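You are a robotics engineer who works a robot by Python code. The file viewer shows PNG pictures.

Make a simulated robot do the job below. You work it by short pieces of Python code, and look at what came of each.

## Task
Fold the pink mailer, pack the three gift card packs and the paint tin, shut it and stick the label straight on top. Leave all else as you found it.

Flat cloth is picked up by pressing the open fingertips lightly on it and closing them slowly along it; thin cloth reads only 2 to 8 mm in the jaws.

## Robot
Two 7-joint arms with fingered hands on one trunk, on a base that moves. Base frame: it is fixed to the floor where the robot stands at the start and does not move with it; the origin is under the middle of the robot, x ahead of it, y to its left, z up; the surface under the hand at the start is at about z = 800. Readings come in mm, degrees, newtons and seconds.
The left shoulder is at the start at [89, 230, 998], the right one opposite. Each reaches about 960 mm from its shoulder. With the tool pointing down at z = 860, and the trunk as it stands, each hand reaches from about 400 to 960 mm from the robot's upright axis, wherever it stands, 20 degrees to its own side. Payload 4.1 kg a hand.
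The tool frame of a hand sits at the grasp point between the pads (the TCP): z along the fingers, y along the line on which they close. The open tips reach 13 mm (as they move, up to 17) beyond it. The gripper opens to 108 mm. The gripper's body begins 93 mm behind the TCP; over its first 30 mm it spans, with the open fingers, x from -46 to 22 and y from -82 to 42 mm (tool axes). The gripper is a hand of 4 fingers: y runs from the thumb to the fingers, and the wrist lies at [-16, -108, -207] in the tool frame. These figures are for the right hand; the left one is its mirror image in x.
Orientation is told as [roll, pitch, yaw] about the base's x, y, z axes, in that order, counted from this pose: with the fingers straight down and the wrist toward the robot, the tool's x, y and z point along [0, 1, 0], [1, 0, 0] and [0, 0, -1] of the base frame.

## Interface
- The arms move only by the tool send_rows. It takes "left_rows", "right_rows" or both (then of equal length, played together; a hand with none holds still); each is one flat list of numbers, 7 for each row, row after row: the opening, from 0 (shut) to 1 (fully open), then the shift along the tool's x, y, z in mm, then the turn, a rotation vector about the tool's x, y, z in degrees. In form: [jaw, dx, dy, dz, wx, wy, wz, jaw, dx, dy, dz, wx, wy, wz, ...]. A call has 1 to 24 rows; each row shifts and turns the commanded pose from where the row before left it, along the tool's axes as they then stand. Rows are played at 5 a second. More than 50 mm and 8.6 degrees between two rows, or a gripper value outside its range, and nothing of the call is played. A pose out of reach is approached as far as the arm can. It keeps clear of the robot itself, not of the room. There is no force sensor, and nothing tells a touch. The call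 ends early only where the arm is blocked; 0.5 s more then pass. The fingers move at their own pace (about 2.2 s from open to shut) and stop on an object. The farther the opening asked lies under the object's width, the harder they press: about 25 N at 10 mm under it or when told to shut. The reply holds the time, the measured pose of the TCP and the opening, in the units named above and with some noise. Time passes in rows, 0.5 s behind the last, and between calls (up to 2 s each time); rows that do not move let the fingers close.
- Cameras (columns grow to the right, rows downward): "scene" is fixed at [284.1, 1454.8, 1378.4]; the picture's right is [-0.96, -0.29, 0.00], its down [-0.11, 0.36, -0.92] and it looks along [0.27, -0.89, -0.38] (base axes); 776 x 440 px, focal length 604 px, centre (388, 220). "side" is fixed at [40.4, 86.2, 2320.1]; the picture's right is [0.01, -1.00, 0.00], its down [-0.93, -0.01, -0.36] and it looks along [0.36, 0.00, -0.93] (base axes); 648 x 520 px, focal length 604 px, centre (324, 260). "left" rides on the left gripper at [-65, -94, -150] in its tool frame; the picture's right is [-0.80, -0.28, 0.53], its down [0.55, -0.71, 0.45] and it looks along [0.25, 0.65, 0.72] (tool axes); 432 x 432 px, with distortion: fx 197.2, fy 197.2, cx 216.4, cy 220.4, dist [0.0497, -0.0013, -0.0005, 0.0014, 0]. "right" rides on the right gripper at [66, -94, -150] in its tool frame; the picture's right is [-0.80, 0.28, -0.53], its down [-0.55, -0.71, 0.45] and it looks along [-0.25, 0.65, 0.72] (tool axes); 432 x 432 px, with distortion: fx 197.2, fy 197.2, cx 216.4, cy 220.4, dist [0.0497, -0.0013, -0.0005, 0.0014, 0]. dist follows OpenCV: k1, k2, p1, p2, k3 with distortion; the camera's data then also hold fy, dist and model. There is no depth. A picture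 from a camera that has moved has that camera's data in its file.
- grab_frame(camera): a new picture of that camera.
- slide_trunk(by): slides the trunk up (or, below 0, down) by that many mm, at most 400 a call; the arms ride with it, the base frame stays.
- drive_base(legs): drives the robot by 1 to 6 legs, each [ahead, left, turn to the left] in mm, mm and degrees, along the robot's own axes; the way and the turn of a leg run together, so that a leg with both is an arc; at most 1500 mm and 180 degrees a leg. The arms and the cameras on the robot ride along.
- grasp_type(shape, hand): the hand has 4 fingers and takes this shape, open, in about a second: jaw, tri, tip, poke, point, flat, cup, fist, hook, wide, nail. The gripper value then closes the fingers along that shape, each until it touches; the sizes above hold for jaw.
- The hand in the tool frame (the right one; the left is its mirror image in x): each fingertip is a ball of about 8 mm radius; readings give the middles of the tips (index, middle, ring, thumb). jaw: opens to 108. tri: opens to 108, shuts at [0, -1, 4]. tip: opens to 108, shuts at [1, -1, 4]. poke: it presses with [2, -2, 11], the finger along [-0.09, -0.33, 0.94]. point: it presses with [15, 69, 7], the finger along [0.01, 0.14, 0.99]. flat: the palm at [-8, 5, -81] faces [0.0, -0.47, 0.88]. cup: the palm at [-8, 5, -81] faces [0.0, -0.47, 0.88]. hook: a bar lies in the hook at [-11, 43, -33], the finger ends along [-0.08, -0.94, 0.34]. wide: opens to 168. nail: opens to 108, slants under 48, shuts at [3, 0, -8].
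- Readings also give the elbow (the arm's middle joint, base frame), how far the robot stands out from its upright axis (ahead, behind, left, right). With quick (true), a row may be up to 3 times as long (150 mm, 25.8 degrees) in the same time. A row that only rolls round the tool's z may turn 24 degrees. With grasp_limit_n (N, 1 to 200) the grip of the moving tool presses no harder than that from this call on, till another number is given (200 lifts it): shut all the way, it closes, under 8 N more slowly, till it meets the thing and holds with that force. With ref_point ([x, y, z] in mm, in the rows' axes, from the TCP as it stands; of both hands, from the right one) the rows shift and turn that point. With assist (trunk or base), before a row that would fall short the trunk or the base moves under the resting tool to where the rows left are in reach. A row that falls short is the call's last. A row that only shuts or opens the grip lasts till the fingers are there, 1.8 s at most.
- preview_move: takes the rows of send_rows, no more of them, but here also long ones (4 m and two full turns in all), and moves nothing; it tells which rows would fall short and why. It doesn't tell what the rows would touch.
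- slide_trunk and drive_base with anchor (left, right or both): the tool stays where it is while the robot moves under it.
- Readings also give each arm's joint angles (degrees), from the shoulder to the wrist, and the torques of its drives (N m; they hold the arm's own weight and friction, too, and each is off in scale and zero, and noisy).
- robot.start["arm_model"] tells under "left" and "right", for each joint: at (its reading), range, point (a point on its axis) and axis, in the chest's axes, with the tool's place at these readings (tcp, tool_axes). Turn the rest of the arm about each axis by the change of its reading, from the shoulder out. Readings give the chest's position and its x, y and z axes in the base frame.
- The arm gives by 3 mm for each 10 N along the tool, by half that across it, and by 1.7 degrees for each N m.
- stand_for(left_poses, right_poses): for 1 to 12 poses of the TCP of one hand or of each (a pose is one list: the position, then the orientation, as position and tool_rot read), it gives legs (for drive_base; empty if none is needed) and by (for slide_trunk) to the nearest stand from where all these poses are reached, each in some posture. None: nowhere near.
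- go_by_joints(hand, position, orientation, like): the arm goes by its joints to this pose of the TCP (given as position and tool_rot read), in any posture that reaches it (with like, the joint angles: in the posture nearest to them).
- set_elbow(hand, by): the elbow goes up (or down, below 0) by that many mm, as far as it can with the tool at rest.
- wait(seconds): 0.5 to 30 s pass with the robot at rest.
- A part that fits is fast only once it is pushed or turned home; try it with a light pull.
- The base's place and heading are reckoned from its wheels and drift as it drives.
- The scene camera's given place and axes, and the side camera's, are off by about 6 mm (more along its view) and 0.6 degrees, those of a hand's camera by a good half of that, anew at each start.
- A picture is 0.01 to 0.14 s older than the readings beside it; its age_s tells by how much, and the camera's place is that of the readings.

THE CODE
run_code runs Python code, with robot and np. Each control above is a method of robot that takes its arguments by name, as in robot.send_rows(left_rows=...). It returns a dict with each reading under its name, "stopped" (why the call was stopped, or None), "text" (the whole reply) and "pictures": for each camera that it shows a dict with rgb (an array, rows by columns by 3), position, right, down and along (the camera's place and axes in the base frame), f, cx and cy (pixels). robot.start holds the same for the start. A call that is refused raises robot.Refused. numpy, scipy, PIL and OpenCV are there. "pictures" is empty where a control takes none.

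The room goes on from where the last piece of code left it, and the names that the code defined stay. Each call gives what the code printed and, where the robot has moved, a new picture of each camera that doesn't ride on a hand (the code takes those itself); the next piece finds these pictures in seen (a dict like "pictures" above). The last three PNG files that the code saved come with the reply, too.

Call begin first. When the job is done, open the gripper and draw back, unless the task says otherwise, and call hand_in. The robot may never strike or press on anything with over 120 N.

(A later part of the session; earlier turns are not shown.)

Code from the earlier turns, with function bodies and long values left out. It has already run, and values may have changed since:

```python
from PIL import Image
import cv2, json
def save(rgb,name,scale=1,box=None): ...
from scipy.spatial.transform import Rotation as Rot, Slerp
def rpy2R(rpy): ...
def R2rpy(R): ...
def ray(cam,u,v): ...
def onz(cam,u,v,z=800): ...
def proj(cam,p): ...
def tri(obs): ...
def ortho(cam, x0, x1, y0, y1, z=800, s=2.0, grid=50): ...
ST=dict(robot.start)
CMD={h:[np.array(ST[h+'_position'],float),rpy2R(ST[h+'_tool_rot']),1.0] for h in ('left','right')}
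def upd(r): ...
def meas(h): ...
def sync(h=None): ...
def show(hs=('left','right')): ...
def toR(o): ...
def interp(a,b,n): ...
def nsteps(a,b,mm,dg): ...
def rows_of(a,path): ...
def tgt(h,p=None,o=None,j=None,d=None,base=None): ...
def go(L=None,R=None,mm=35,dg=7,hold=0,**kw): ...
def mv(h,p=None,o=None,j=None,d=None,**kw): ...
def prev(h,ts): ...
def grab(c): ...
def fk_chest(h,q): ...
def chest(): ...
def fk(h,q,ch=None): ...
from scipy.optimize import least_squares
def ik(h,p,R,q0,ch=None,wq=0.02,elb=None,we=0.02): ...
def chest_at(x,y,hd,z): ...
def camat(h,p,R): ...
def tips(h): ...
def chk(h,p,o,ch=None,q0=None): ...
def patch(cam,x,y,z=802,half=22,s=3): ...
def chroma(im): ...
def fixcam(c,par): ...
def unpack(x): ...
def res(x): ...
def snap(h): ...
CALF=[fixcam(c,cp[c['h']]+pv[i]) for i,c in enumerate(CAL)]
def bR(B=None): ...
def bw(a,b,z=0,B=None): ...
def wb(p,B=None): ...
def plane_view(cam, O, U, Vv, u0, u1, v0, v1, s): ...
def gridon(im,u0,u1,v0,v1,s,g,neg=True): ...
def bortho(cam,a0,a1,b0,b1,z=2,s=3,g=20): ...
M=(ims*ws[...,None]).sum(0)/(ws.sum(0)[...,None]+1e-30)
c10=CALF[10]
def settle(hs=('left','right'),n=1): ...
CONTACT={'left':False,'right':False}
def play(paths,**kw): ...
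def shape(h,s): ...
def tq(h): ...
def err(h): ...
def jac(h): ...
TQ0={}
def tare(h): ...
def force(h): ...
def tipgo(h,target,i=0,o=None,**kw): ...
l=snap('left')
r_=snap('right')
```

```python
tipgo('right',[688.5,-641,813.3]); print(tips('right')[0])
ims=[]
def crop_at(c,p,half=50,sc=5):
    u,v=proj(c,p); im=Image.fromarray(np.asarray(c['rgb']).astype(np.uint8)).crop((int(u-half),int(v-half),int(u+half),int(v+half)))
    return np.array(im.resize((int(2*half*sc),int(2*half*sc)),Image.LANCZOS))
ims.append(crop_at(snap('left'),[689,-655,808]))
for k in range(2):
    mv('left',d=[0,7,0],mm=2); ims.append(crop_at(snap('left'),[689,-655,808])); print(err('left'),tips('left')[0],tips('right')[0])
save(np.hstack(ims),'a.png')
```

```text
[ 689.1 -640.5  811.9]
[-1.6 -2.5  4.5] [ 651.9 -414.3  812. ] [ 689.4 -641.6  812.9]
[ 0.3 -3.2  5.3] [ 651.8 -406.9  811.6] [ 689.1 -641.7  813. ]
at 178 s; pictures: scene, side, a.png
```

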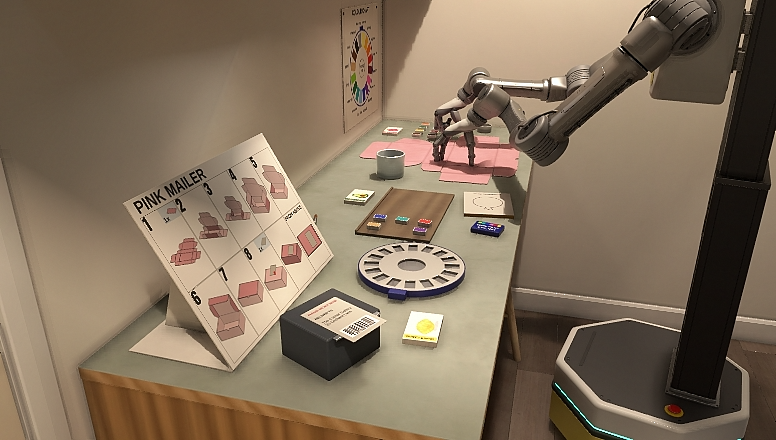

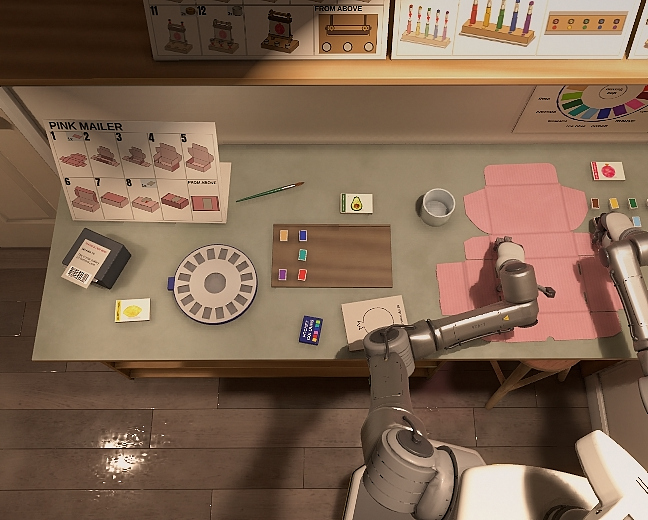

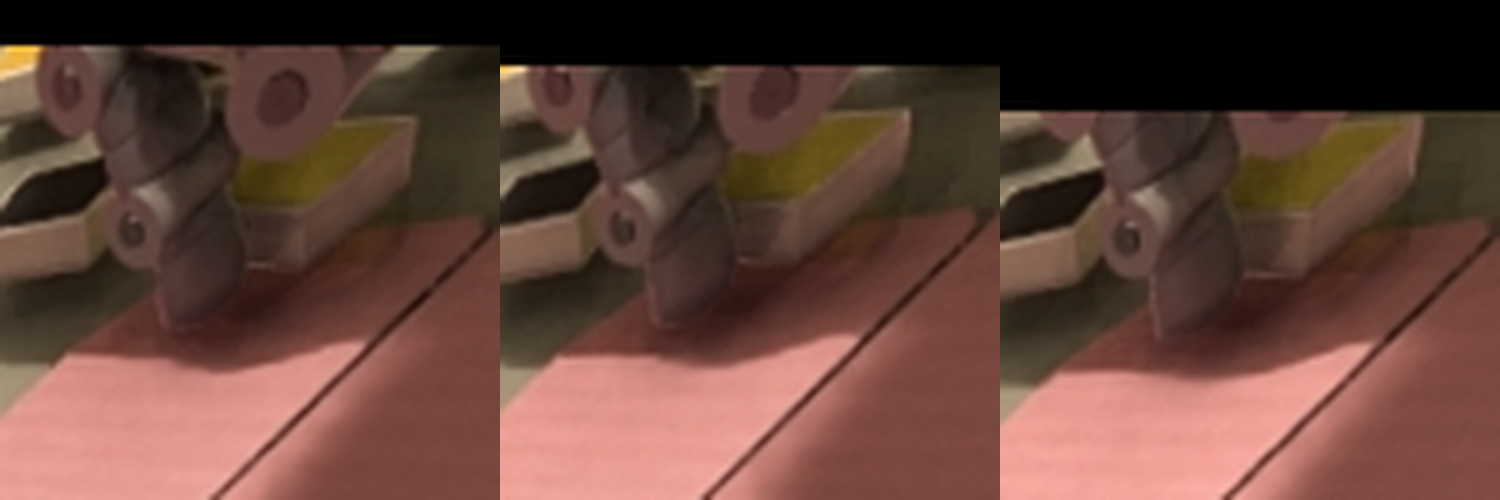

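```python
mv('left',d=[0,0,45],mm=15); CONTACT['left']=False
shape('left','flat'); print(ST['left_fingertips'])
tipgo('left',[610,-420,830],i=1,o=[0,10,-15]); tipgo('left',[610,-420,818],i=1,mm=6); tare('left'); CONTACT['left']=True
print(tips('left'))
for k in range(8):
    mv('left',d=[0,0,-2]); f=force('left'); print(err('left'),tips('left')[:,2],f)
    if f[2]>7: break
print(tips('right')[0])
```

```text
[[-12.0, 101.5, -22.8], [11.3, 107.9, -15.4], [34.3, 102.2, -22.8], [-13.3, 48.8, -26.2]]
[[ 595.  -444.9  824.6]
 [ 610.2 -423.6  817.3]
 [ 610.4 -397.8  823.4]
 [ 548.  -433.3  837.2]]
[ 0.3 -2.9 -1.5] [820.8 813.5 819.6 833.3] [-0.4  0.4 -0.2]
[ 0.  -2.4 -0.3] [820.  812.7 818.8 832.5] [0.  0.3 0.2]
[ 0.6 -3.2 -0.8] [817.5 810.4 816.3 830. ] [ 0.6 -0.7 -1. ]
[ 0.9 -4.1 -0.8] [816.2 809.2 815.1 828.4] [ 0.  -1.2  2.3]
[ 1.2 -5.5  0.1] [815.3 809.2 814.2 827.4] [-0.2  1.1  3.8]
[ 2.5 -4.6  0.2] [814.1 808.5 813.  825.9] [-2.1  1.6  7. ]
[ 689.1 -641.3  813.1]
at 186 s; pictures: scene, side
```

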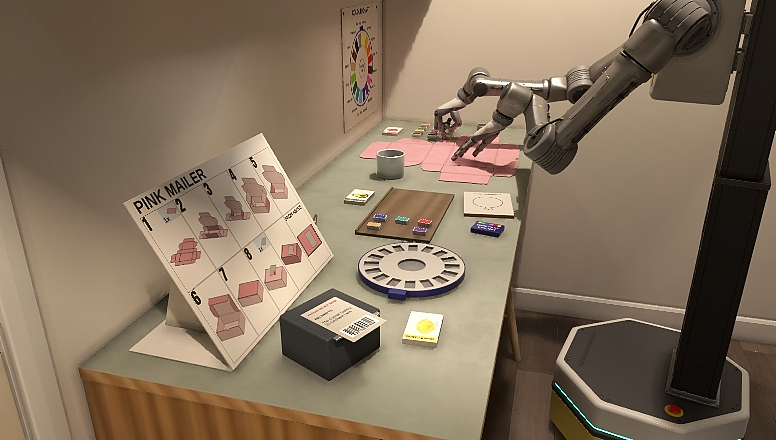

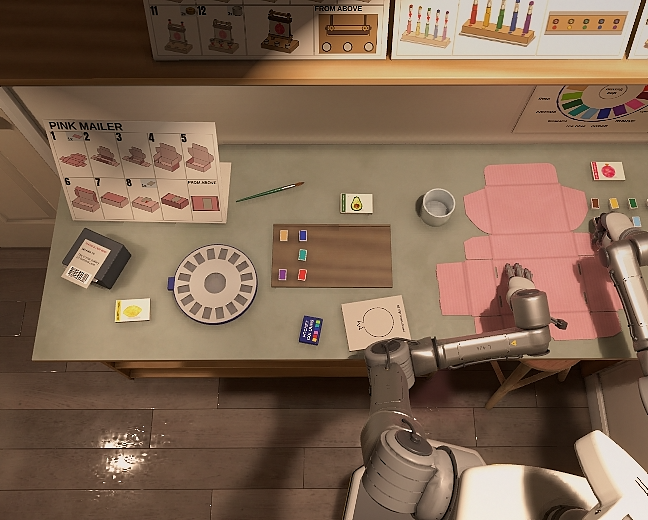

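```python
ims=[crop_at(snap('left'),[689,-655,808])]
for k in range(2):
    mv('left',d=[0,8,0],mm=2); l=snap('left'); ims.append(crop_at(l,[689,-655,808])); print(err('left'),tips('left')[1],force('left'),tips('right')[0])
save(np.hstack(ims),'a.png')
save(bortho(snap('right'),-20,320,-290,60,s=3),'b.png')
```

```text
[ 1.7 -6.6  0.3] [ 612.5 -421.3  808.6] [ 1.  -4.4  6.6] [ 689.3 -641.7  813. ]
[ 1.3 -6.  -1.5] [ 614.4 -410.3  809. ] [ 0.  -3.1  2.9] [ 689.5 -641.4  813. ]
at 189 s; pictures: scene, side, a.png, b.png
```

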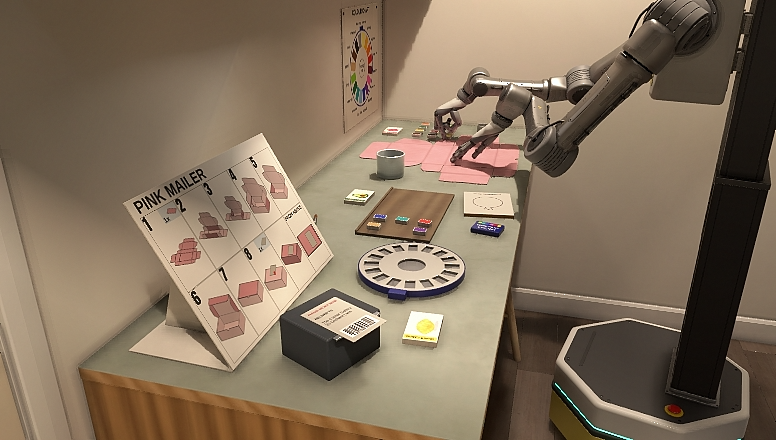

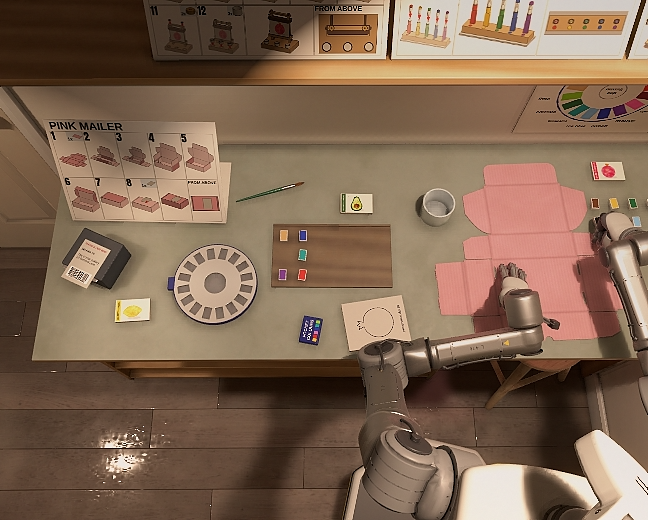

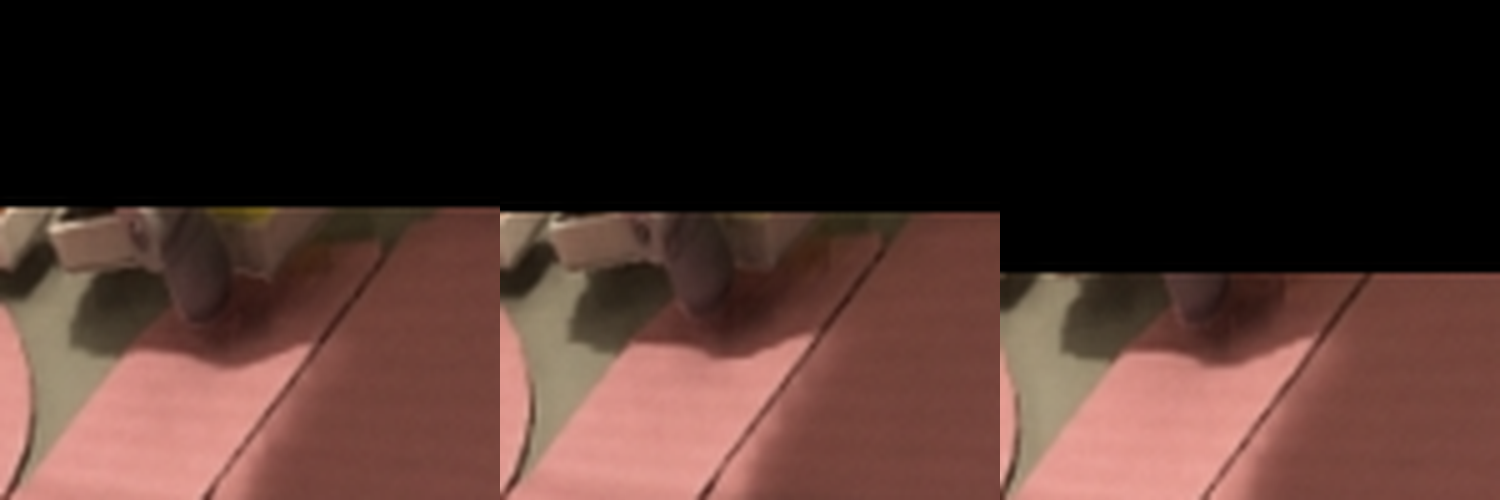

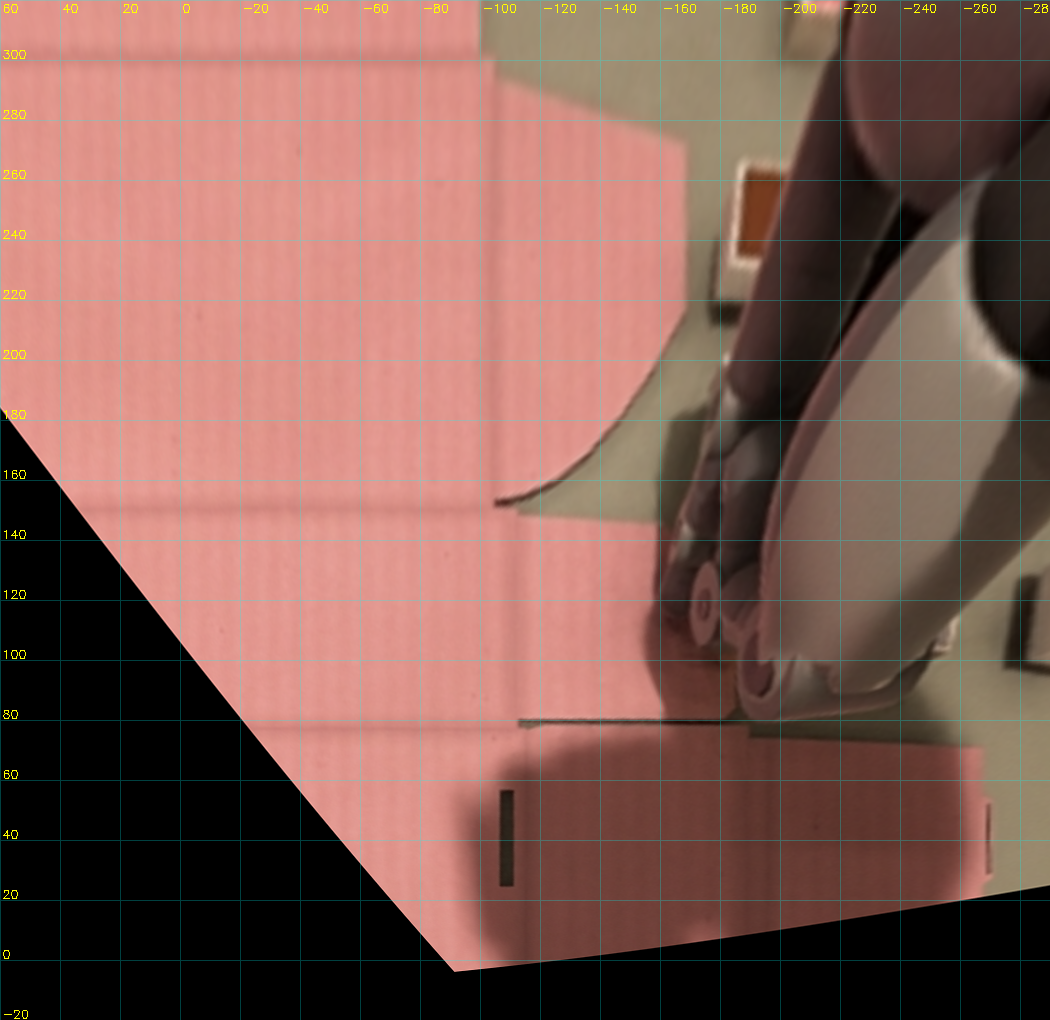

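```python
def press_to(h,F,maxn=6,k=1.3):
    for i in range(maxn):
        f=force(h)[2]
        if abs(f-F)<2: break
        mv(h,d=[0,0,-float(np.clip((F-f)/k,-3,3))])
    return force(h)
for k in range(3):
    print(press_to('left',11),tips('left')[:,2])
    mv('left',d=[0,6,0],mm=2); print(err('left'),tips('left')[1],force('left'),tips('right')[0])
save(bortho(snap('right'),-20,320,-290,60,s=3),'b.png')
```

```text
[ 3.7 -0.5 11.5] [816.5 808.2 815.4 827.3]
[ 0.4 -3.5  0.2] [ 613.3 -404.4  808.6] [ 0.9 -4.7  5.6] [ 689.2 -641.7  812.9]
[-0.3 -5.  10.1] [814.9 808.7 813.8 825.9]
[ 1.1 -4.9  1.2] [ 612.5 -398.8  807.1] [-0.3 -5.3 11.1] [ 689.2 -641.6  813. ]
[-0.3 -5.3 11.1] [814.6 807.1 813.5 825.8]
[ 0.6 -6.4  0.8] [ 611.6 -395.3  807. ] [ 0.5 -7.6 10.5] [ 689.2 -641.7  812.9]
at 196 s; pictures: scene, side, b.png
```

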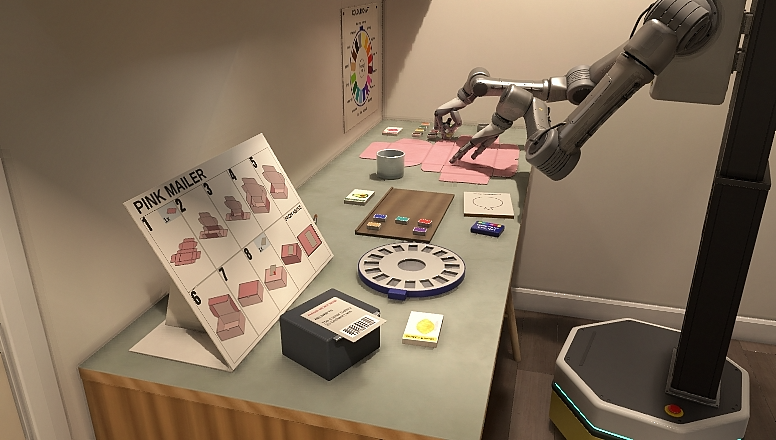

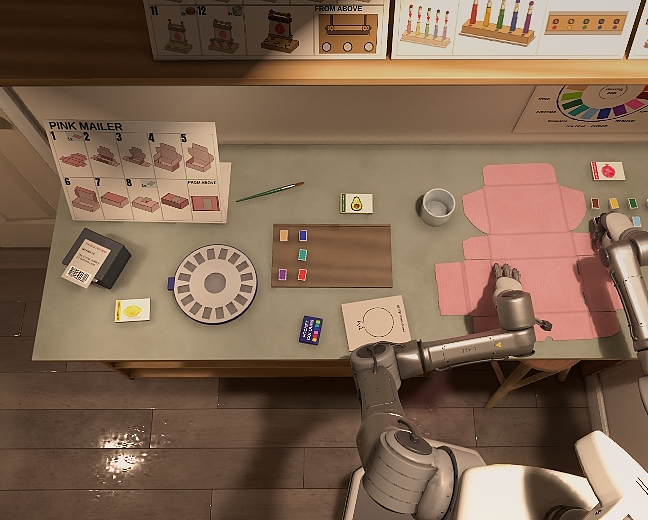

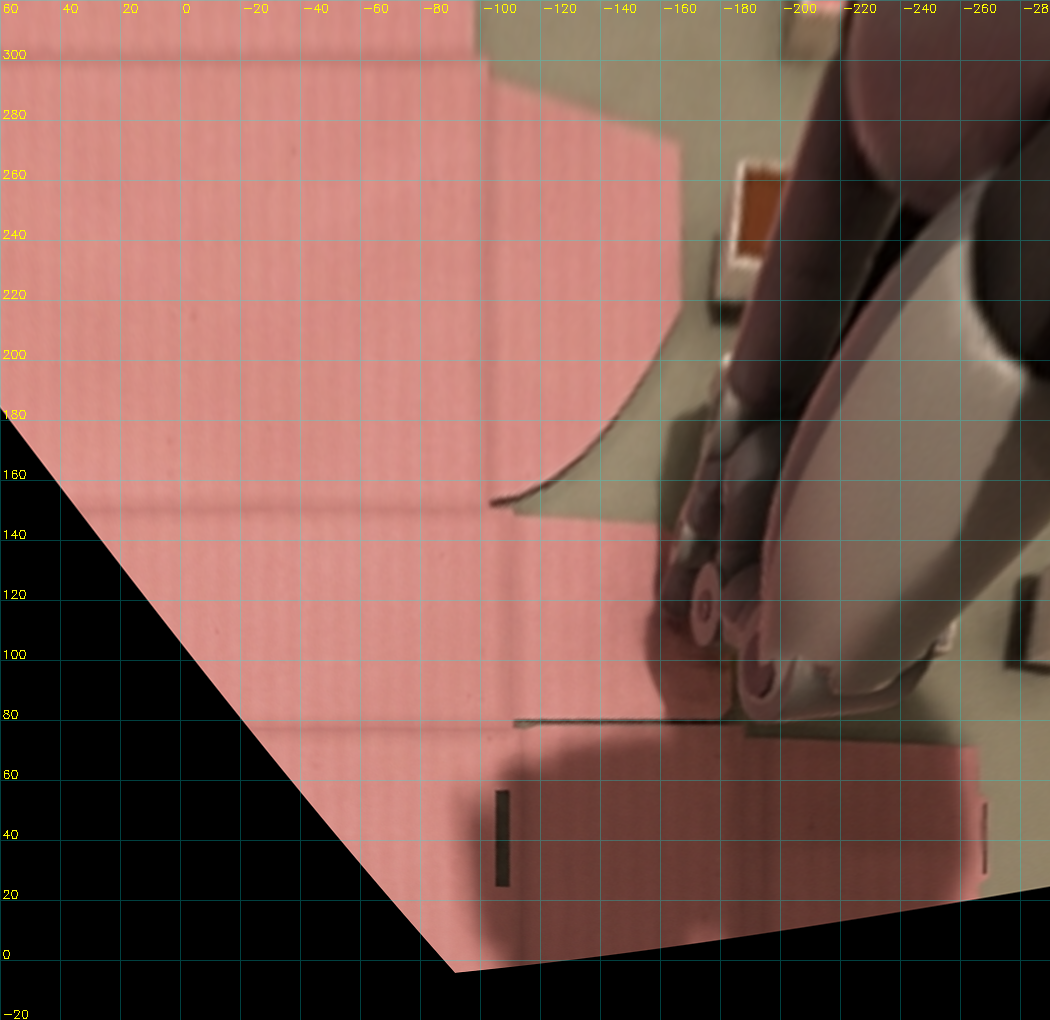

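```python
mv('left',d=[0,-3,22],mm=8); CONTACT['left']=False; settle(['left'])
BOX=[563.0-0.3,-484.0+4.7,3.55]
sl=bw(43,112,0); print(sl)
tipgo('left',[sl[0],sl[1]-1,822],i=1); tipgo('left',[sl[0],sl[1]-1,814],i=1,mm=5); tare('left'); CONTACT['left']=True; print(tips('left')[1])
mv('left',d=[0,0,-4]); print(press_to('left',7),tips('left')[1])
for k in range(3):
    mv('left',d=[0,5,0],mm=2); print(err('left'),tips('left')[1],force('left'),tips('right')[0]); press_to('left',7)
save(bortho(snap('right'),-20,320,-290,60,s=3),'b.png')
save(snap('left')['rgb'],'a.png',2.5)
```

```text
[ 598.7 -364.9  800. ]
[ 599.8 -364.5  814.4]
[-2.1  0.5  5.6] [ 602.2 -366.7  808.6]
[1.6 0.6 0.8] [ 600.3 -364.   808.3] [ 0.4 -3.2  2.6] [ 690.3 -640.   812.7]
[ 3.8 -0.6  3.8] [ 601.3 -359.6  809.4] [ 2.8 -3.8  9.4] [ 690.2 -639.9  813. ]
[ 2.5 -1.2  1.3] [ 598.8 -354.2  807.4] [ 0.9 -4.7  7.2] [ 690.3 -640.   812.7]
at 207 s; pictures: scene, side, b.png, a.png
```

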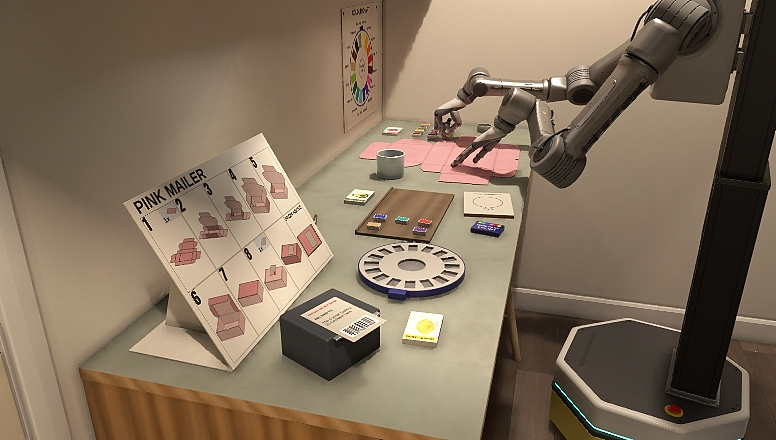

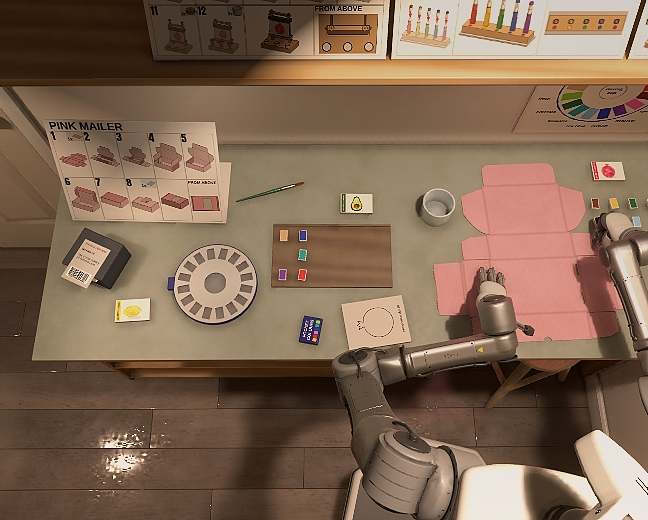

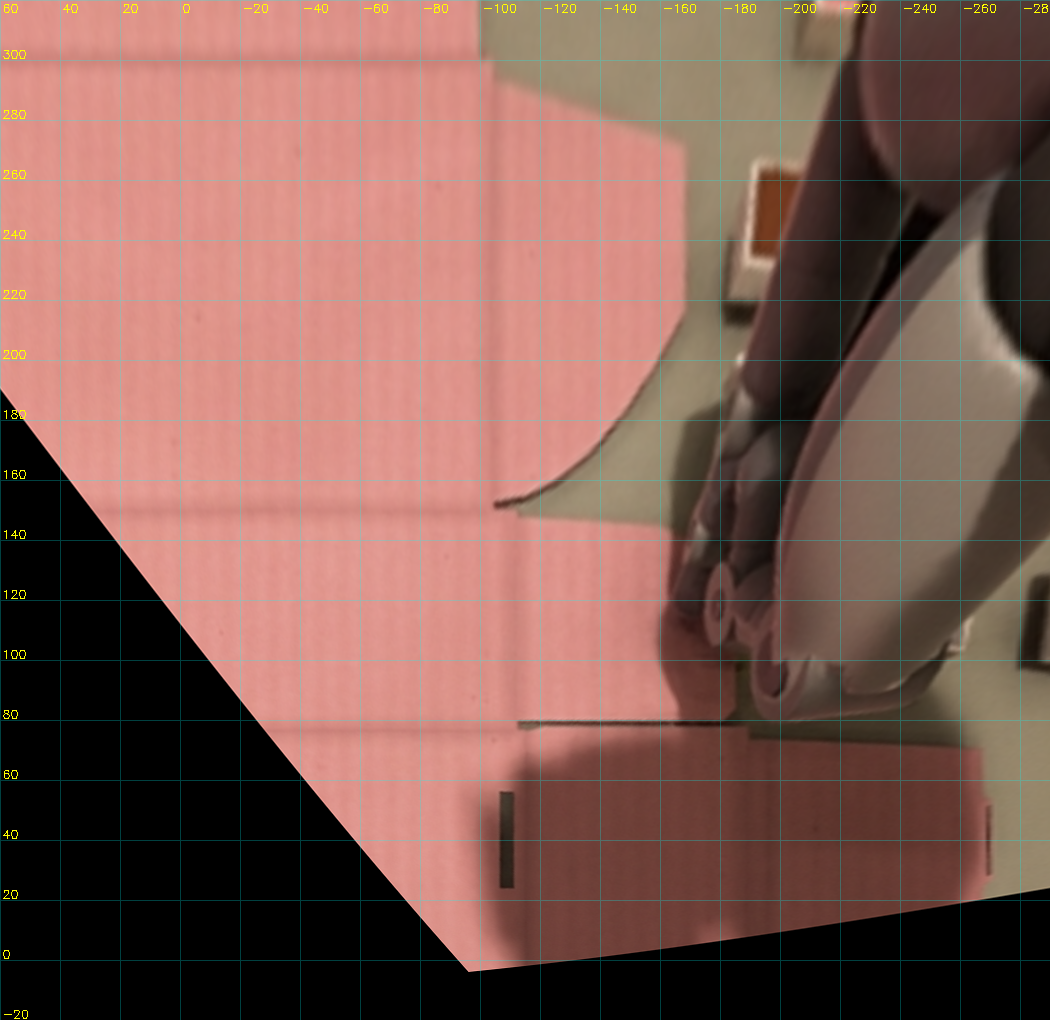

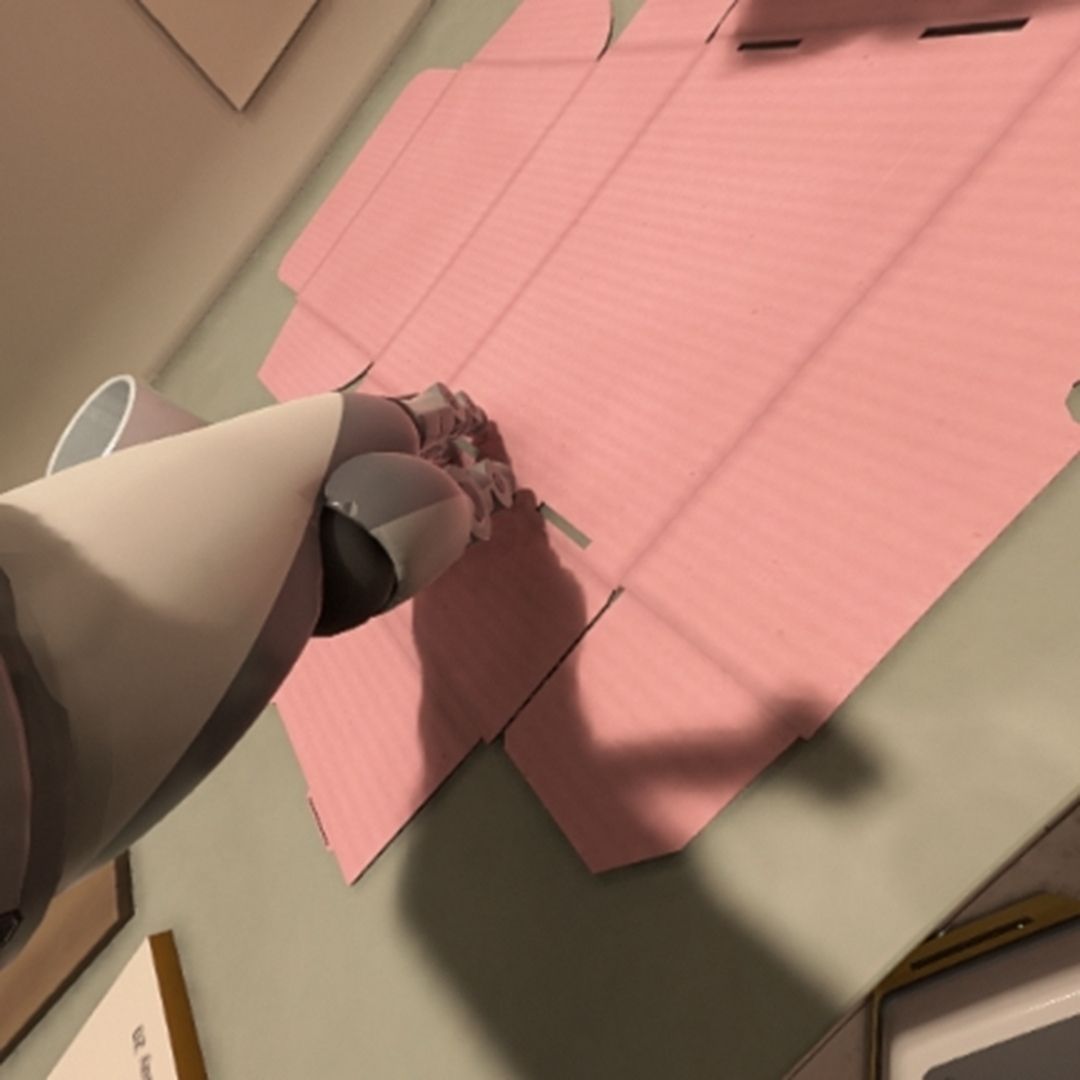

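```python
t=tips('right')[0]; tipgo('right',[689,t[1]-13.5,812.6],mm=1.5); print(tips('right')[0])
mv('right',d=[0,6,0],mm=3); mv('right',d=[0,0,50],mm=15)
mv('left',d=[0,0,50],mm=15); CONTACT['left']=False
go(L=tgt('left',[520,-300,920],[0,0,-12]),R=tgt('right',[670,-720,880],[0,0,-15]))
r_=snap('right'); save(r_['rgb'],'a.png',2.5); save(ortho(r_,620,860,-800,-580,z=811,s=4,grid=20),'b.png'); show()
```

```text
[ 687.2 -644.2  813. ]
left [522.6, -299.1, 920.9] [0.0, 0.0, -11.7] w 0.0 err [2.6 0.9 0.9] elb [314.9, 25.4, 981.1] q [32.2, 25.0, -48.8, 119.4, 9.3, -99.0, 62.6]
right [671.0, -720.9, 880.7] [0.2, -0.2, -15.1] w 0.0 err [ 1.  -0.9  0.7] elb [222.8, -679.9, 1036.7] q [42.2, 25.0, -21.6, 69.0, 21.7, -66.7, 26.5]
t 214.1 stopped None base [-58.0, -255.3, -12.2] chest [-53.6, -260.1, 1268.7] out [854.0, 289.0, 433.0, 435.0]
at 214 s; pictures: scene, side, a.png, b.png
```

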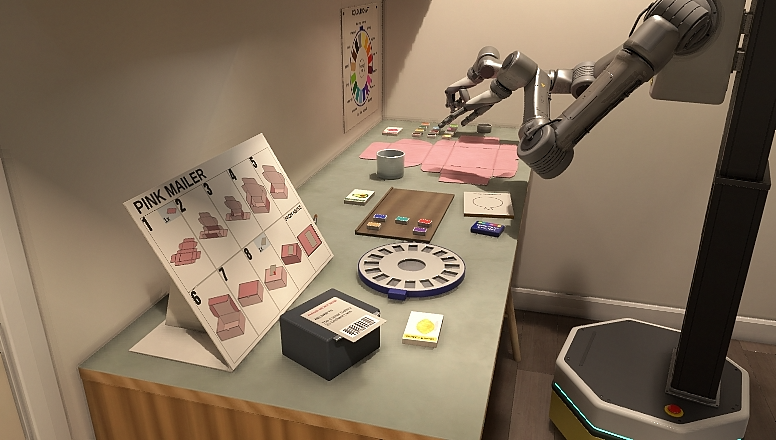

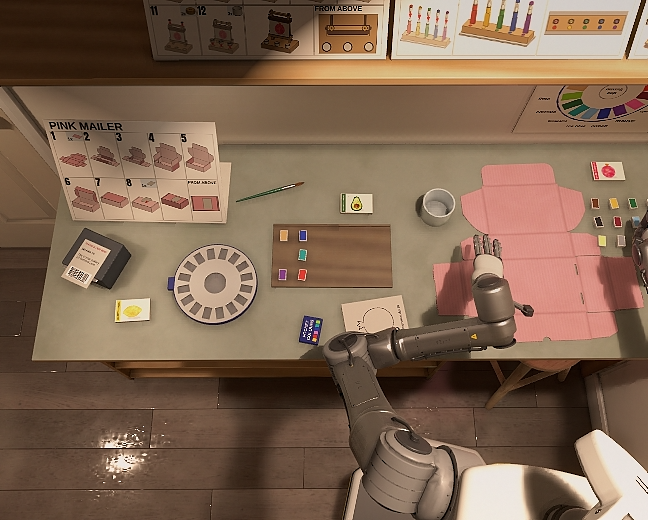

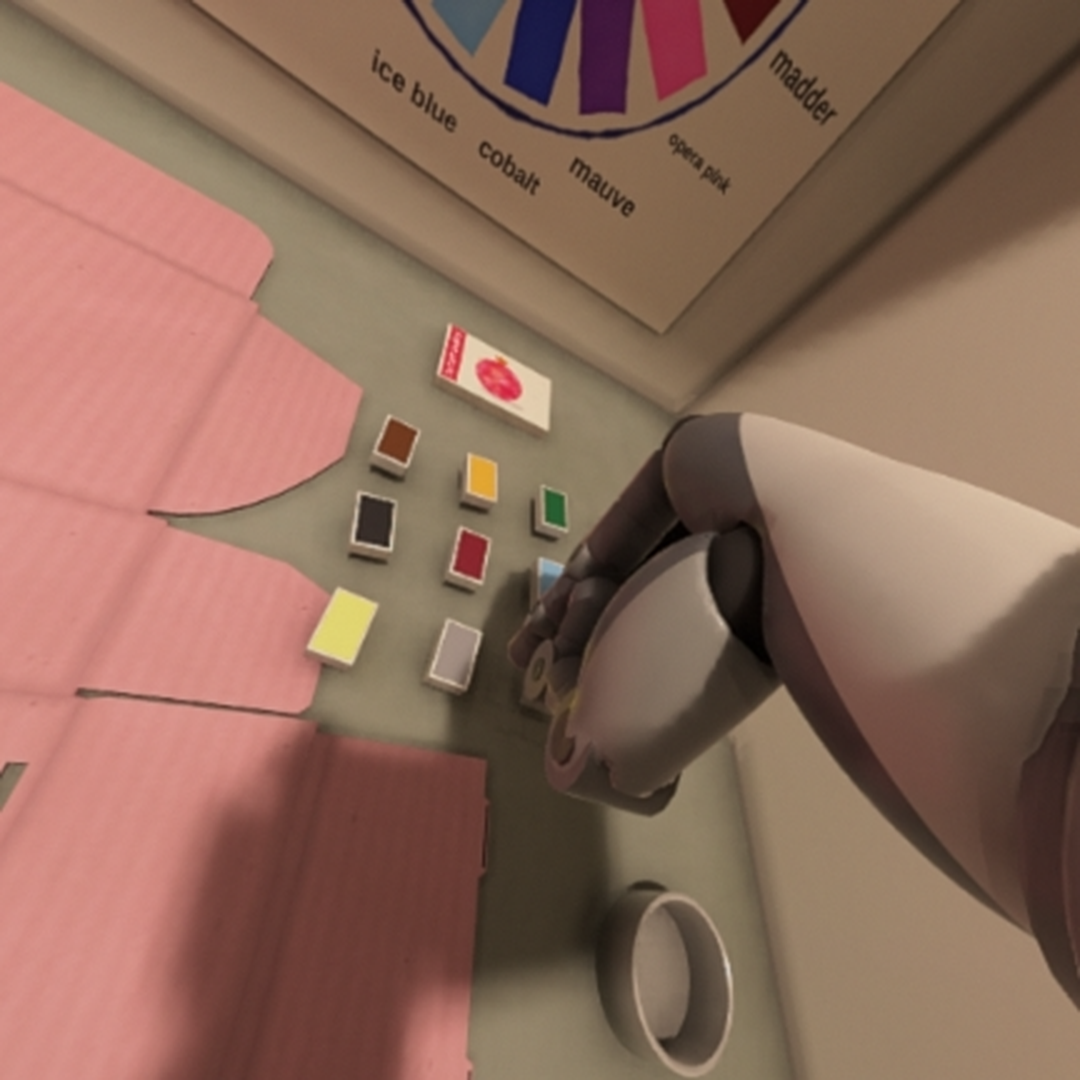

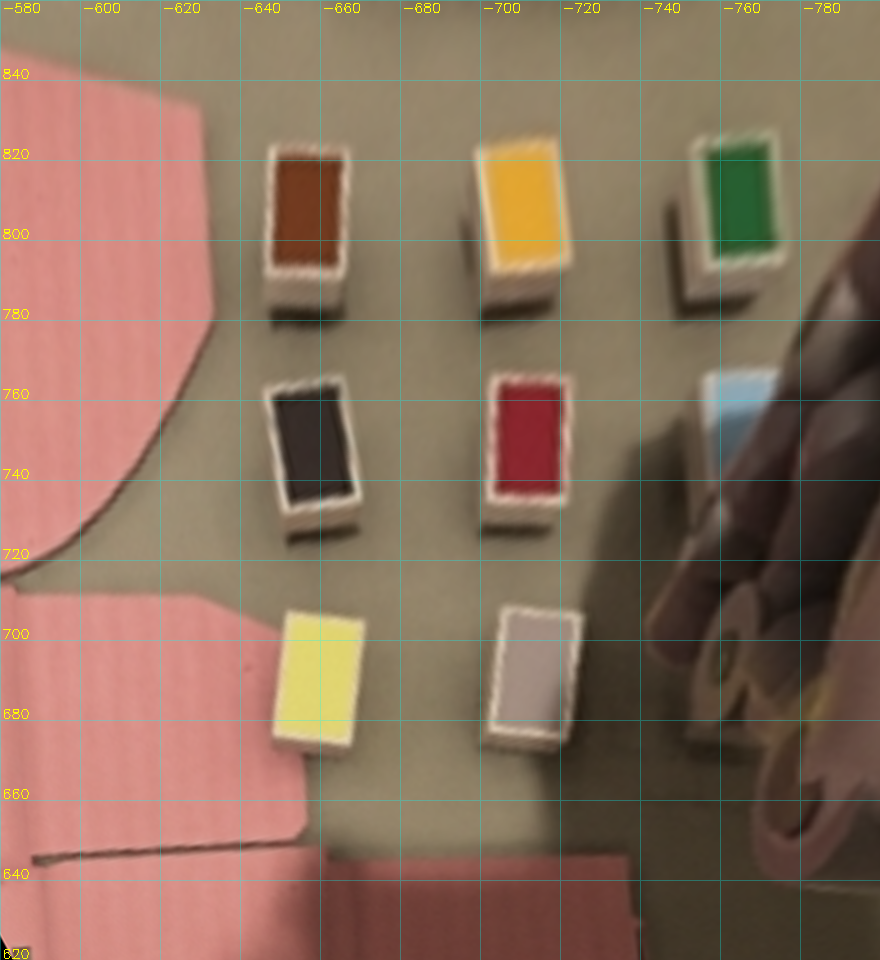

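```python
BOX=[562.3,-476.0,3.55]
shape('right','point'); print(ST['right_fingertips'])
def touch(h,i,F=2.0,step=1.0,maxn=14):
    tare(h); CONTACT[h]=True
    for k in range(maxn):
        mv(h,d=[0,0,-step]); f=force(h)
        if f[2]>F: break
    print('touch',h,tips(h)[i],f); return tips(h)[i]
p=bw(60,-285,0); print(p)
tipgo('right',[p[0],p[1],850],o=[0,-10,-10]); tipgo('right',[p[0],p[1],816],mm=10); tipgo('right',[p[0],p[1],813],mm=10)
touch('right',0)
r_=snap('right'); save(r_['rgb'],'a.png',2.5)
```

```text
[[15.2, 69.1, -1.3], [-10.9, -7.9, -55.6], [-27.6, -10.5, -62.2], [11.8, 38.0, -30.8]]
[ 639.8 -756.7  800. ]
touch right [ 644.  -757.1  805. ] [-1.9 -0.4  3.4]
at 225 s; pictures: scene, side, a.png
```

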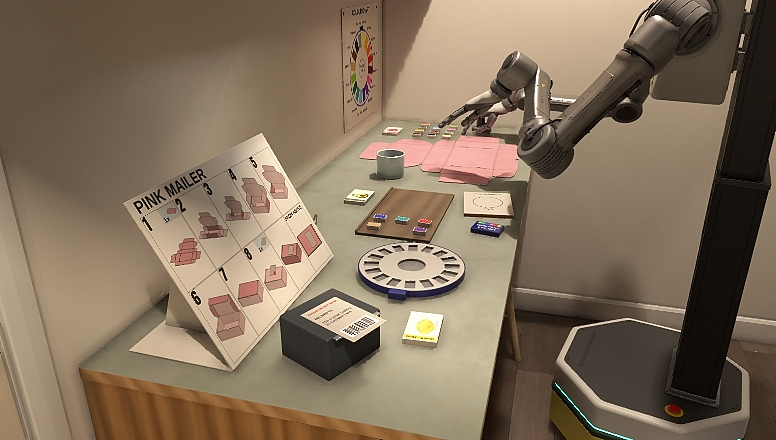

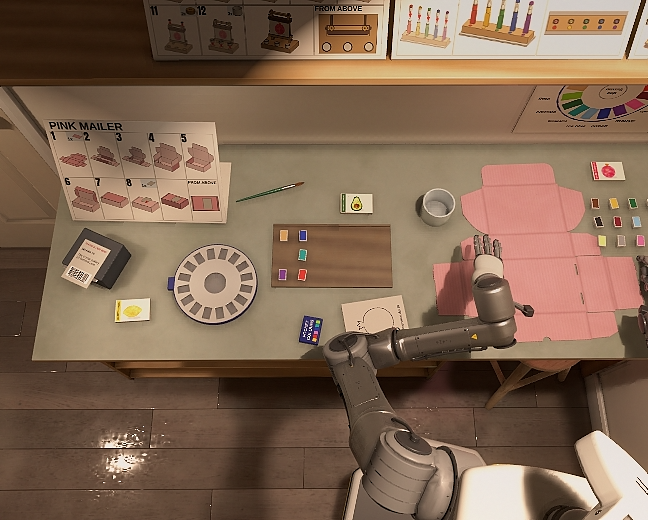

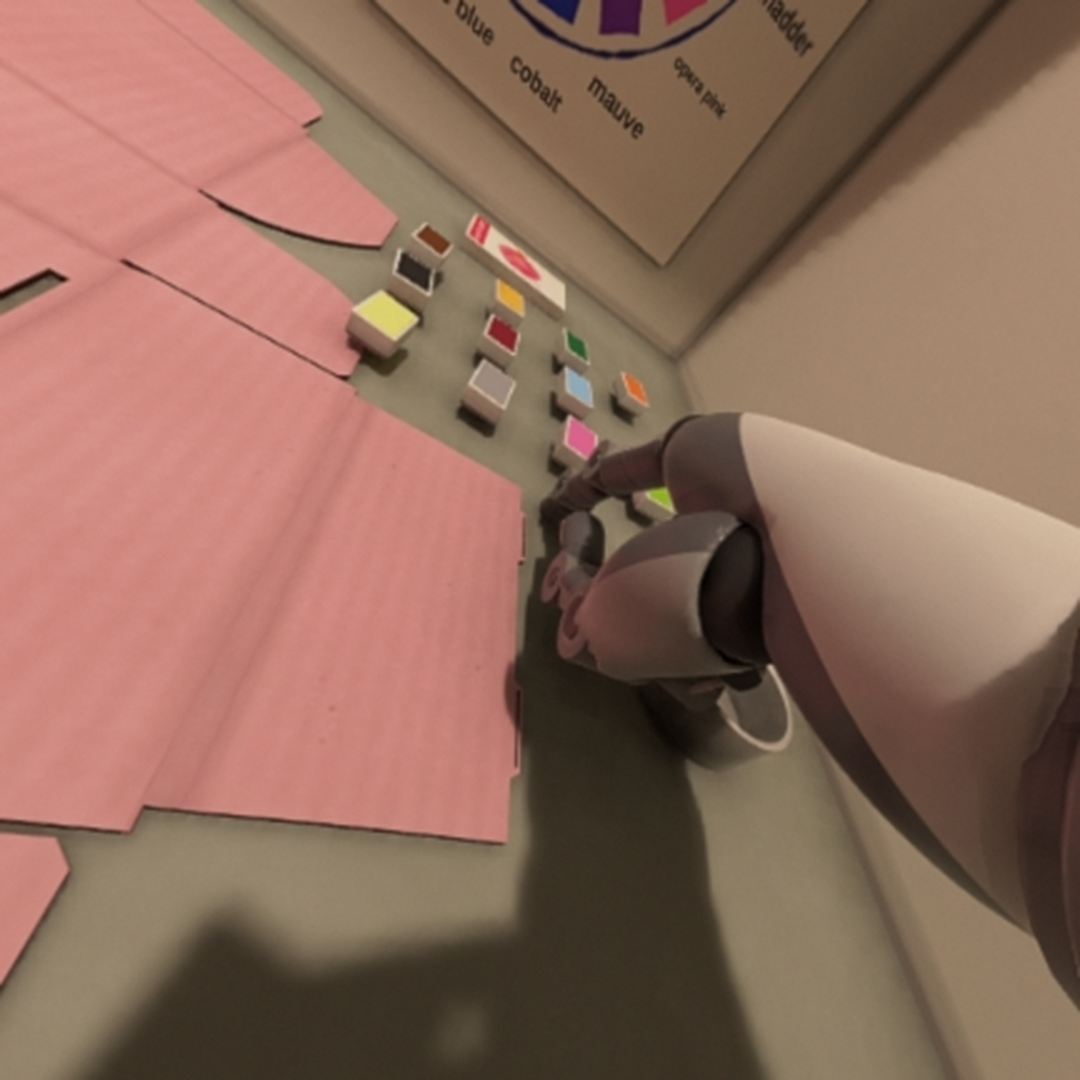

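```python
mv('right',d=[-5,0,1.5],mm=3)
for k in range(3):
    mv('right',d=[0,7,0],mm=2); print(tips('right')[0],force('right'),err('right'))
r_=snap('right'); save(r_['rgb'],'a.png',2.5); save(bortho(r_,-100,320,-300,0,s=2.5),'b.png')
```

```text
[ 637.  -753.   805.5] [ 1.5 -1.8  2.8] [ 1.5 -1.7  1.2]
[ 634.5 -744.1  805.7] [-1.2 -2.   3.7] [-0.6 -0.6  2.1]
[ 636.6 -737.   806.8] [ 1.5 -2.6  0.5] [ 0.2 -1.6  2.3]
at 230 s; pictures: scene, side, a.png, b.png
```

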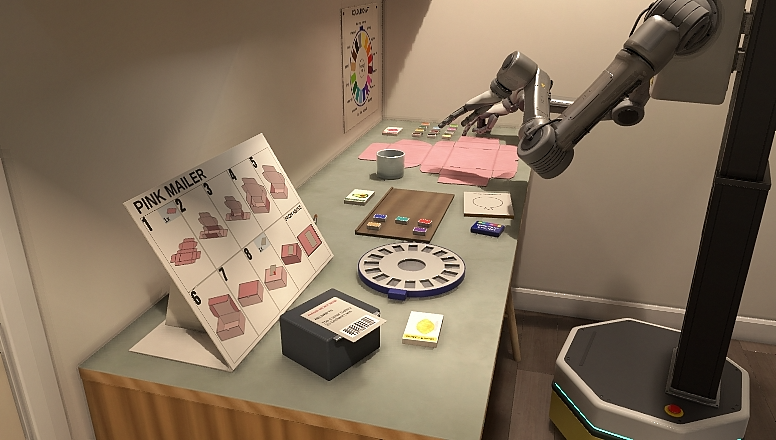

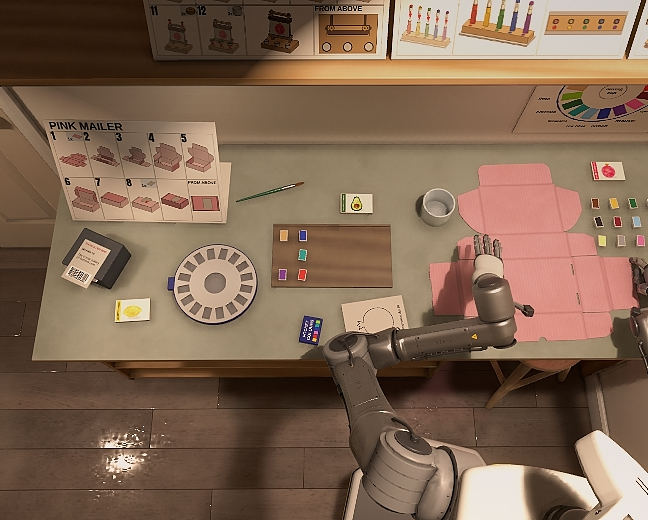

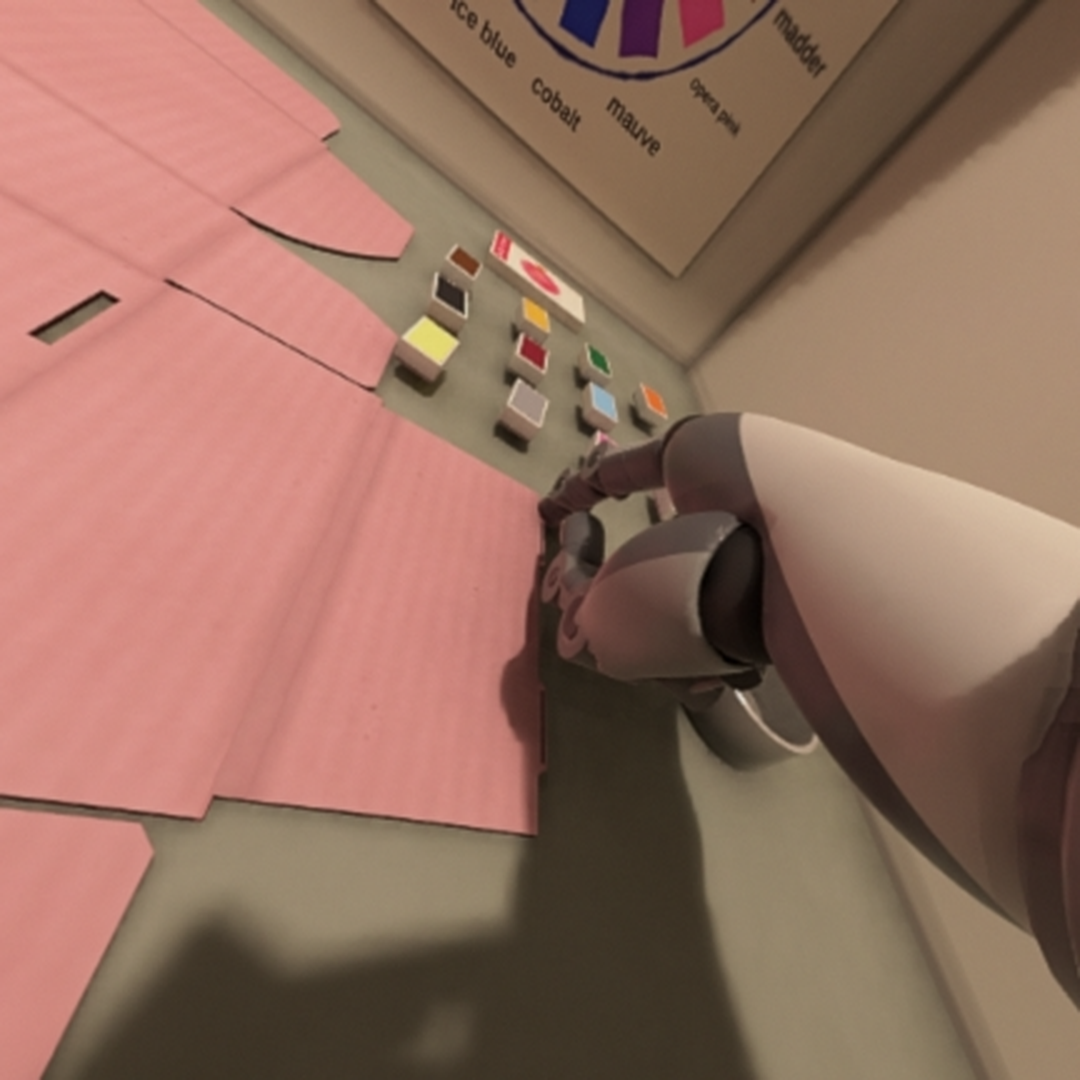

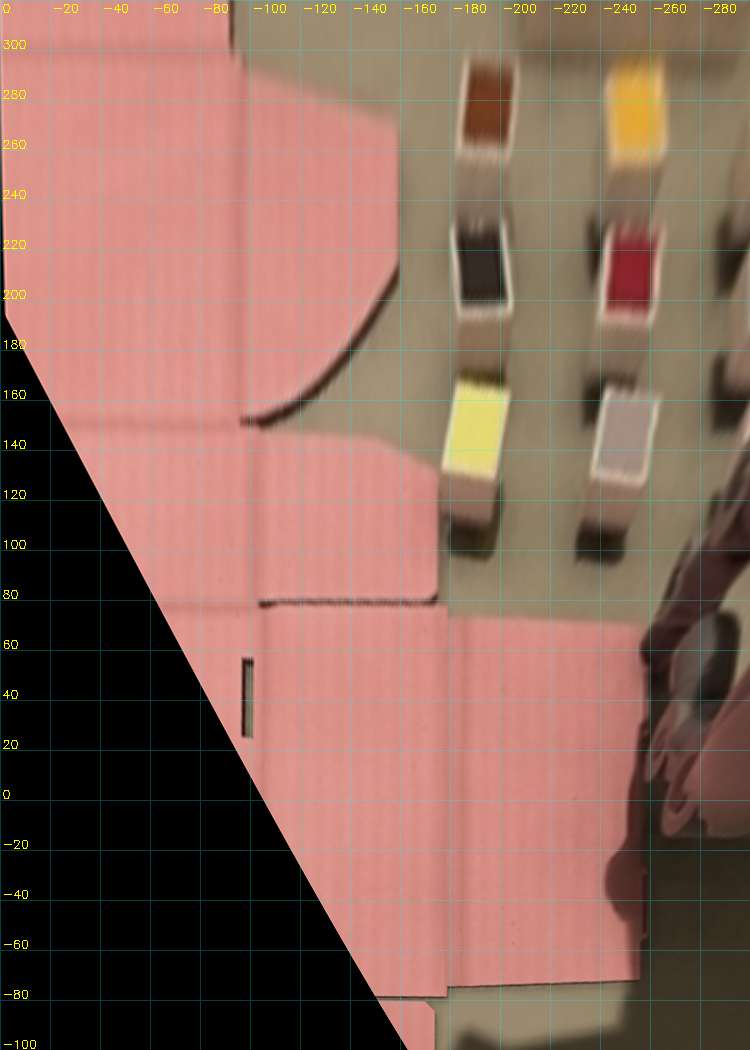

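```python
mv('right',d=[0,9,0],mm=2); print(tips('right')[0],force('right'))
mv('right',d=[0,-4,30],mm=10); CONTACT['right']=False
go(L=tgt('left',[520,-240,930],[0,5,-12]),R=tgt('right',[560,-640,920],[0,5,-10]))
l=snap('left'); r_=snap('right')
# template fit of the flat base against the mosaic
MOS=M.astype(np.uint8)
def fit_box(cams,feats=None,search=14,z=1.8,verbose=True):
    # feats: list of (a,b,half)
    feats=feats or [(41,112,21),(-41,112,21),(41,-112,21),(-41,-112,21)]
    P=[];Q=[]
    for c in cams:
        for a,b,hf in feats:
            s=2.6; r0=int(round((385-a-hf)*s)); c0=int(round((290-(b-0.5)-hf)*s)); n=int(2*hf*s)
            T=chroma(MOS[r0:r0+n,c0:c0+n])
            big=bortho(c,a-hf-search,a+hf+search,b-hf-search,b+hf+search,z=z,s=s,g=0)
            m=cv2.matchTemplate(chroma(big),T,cv2.TM_CCOEFF_NORMED); _,mx,_,loc=cv2.minMaxLoc(m)
            sub=big[loc[1]:loc[1]+n,loc[0]:loc[0]+n]
            if mx>0.75 and (sub.sum(-1)<10).mean()<0.02:
                da=search-loc[1]/s; db=search-loc[0]/s
                P.append([a,b]); Q.append(bw(a+da,b+db)[:2])
                if verbose: print(c.get('h'),(a,b),round(mx,2),round(da,1),round(db,1))
    if len(P)<2: return None
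    P=np.array(P,float);Q=np.array(Q)
    f=lambda x:(P@Rot.from_euler('z',x[2],degrees=True).as_matrix()[:2,:2].T+x[:2]-Q).ravel()
    so=least_squares(f,BOX,loss='soft_l1'); print('fit',so.x,'res',np.abs(so.fun).max()); return list(so.x)
BOX=[561,-454,3.55]
FE=[(41,112,21),(-41,112,21),(41,-112,21),(-41,-112,21),(300,107,16),(300,-107,16),(76,192,14),(76,-192,14),(-76,192,14),(-76,-192,14),(152,110,16),(152,-110,16)]
BOX=fit_box([l,r_],FE)
save(np.hstack([bortho(l,-170,380,0,320,s=2),bortho(r_,-170,380,-320,0,s=2)]),'a.png')
```

```text
[ 636.8 -729.   807.8] [ 0.4 -2.5  1.7]
left (41, 112) 0.94 2.1 -1.4
left (-41, 112) 0.93 1.7 -1.0
left (300, 107) 1.0 3.2 -2.5
left (300, -107) 1.0 1.3 -2.9
left (76, 192) 0.95 3.2 -0.6
left (76, -192) 0.95 1.3 -1.8
left (-76, 192) 0.99 2.1 -1.0
left (152, 110) 0.98 2.8 -1.8
left (152, -110) 0.98 0.9 -2.2
right (41, -112) 0.96 0.2 -2.5
right (300, 107) 1.0 1.7 -4.8
right (300, -107) 1.0 0.5 -4.1
right (76, -192) 0.96 0.5 -2.2
right (-76, -192) 0.95 -1.0 -1.8
right (152, -110) 0.98 0.2 -2.9
fit [ 562.5 -455.4    3.2] res 1.4858307770309125
at 234 s; pictures: scene, side, a.png
```

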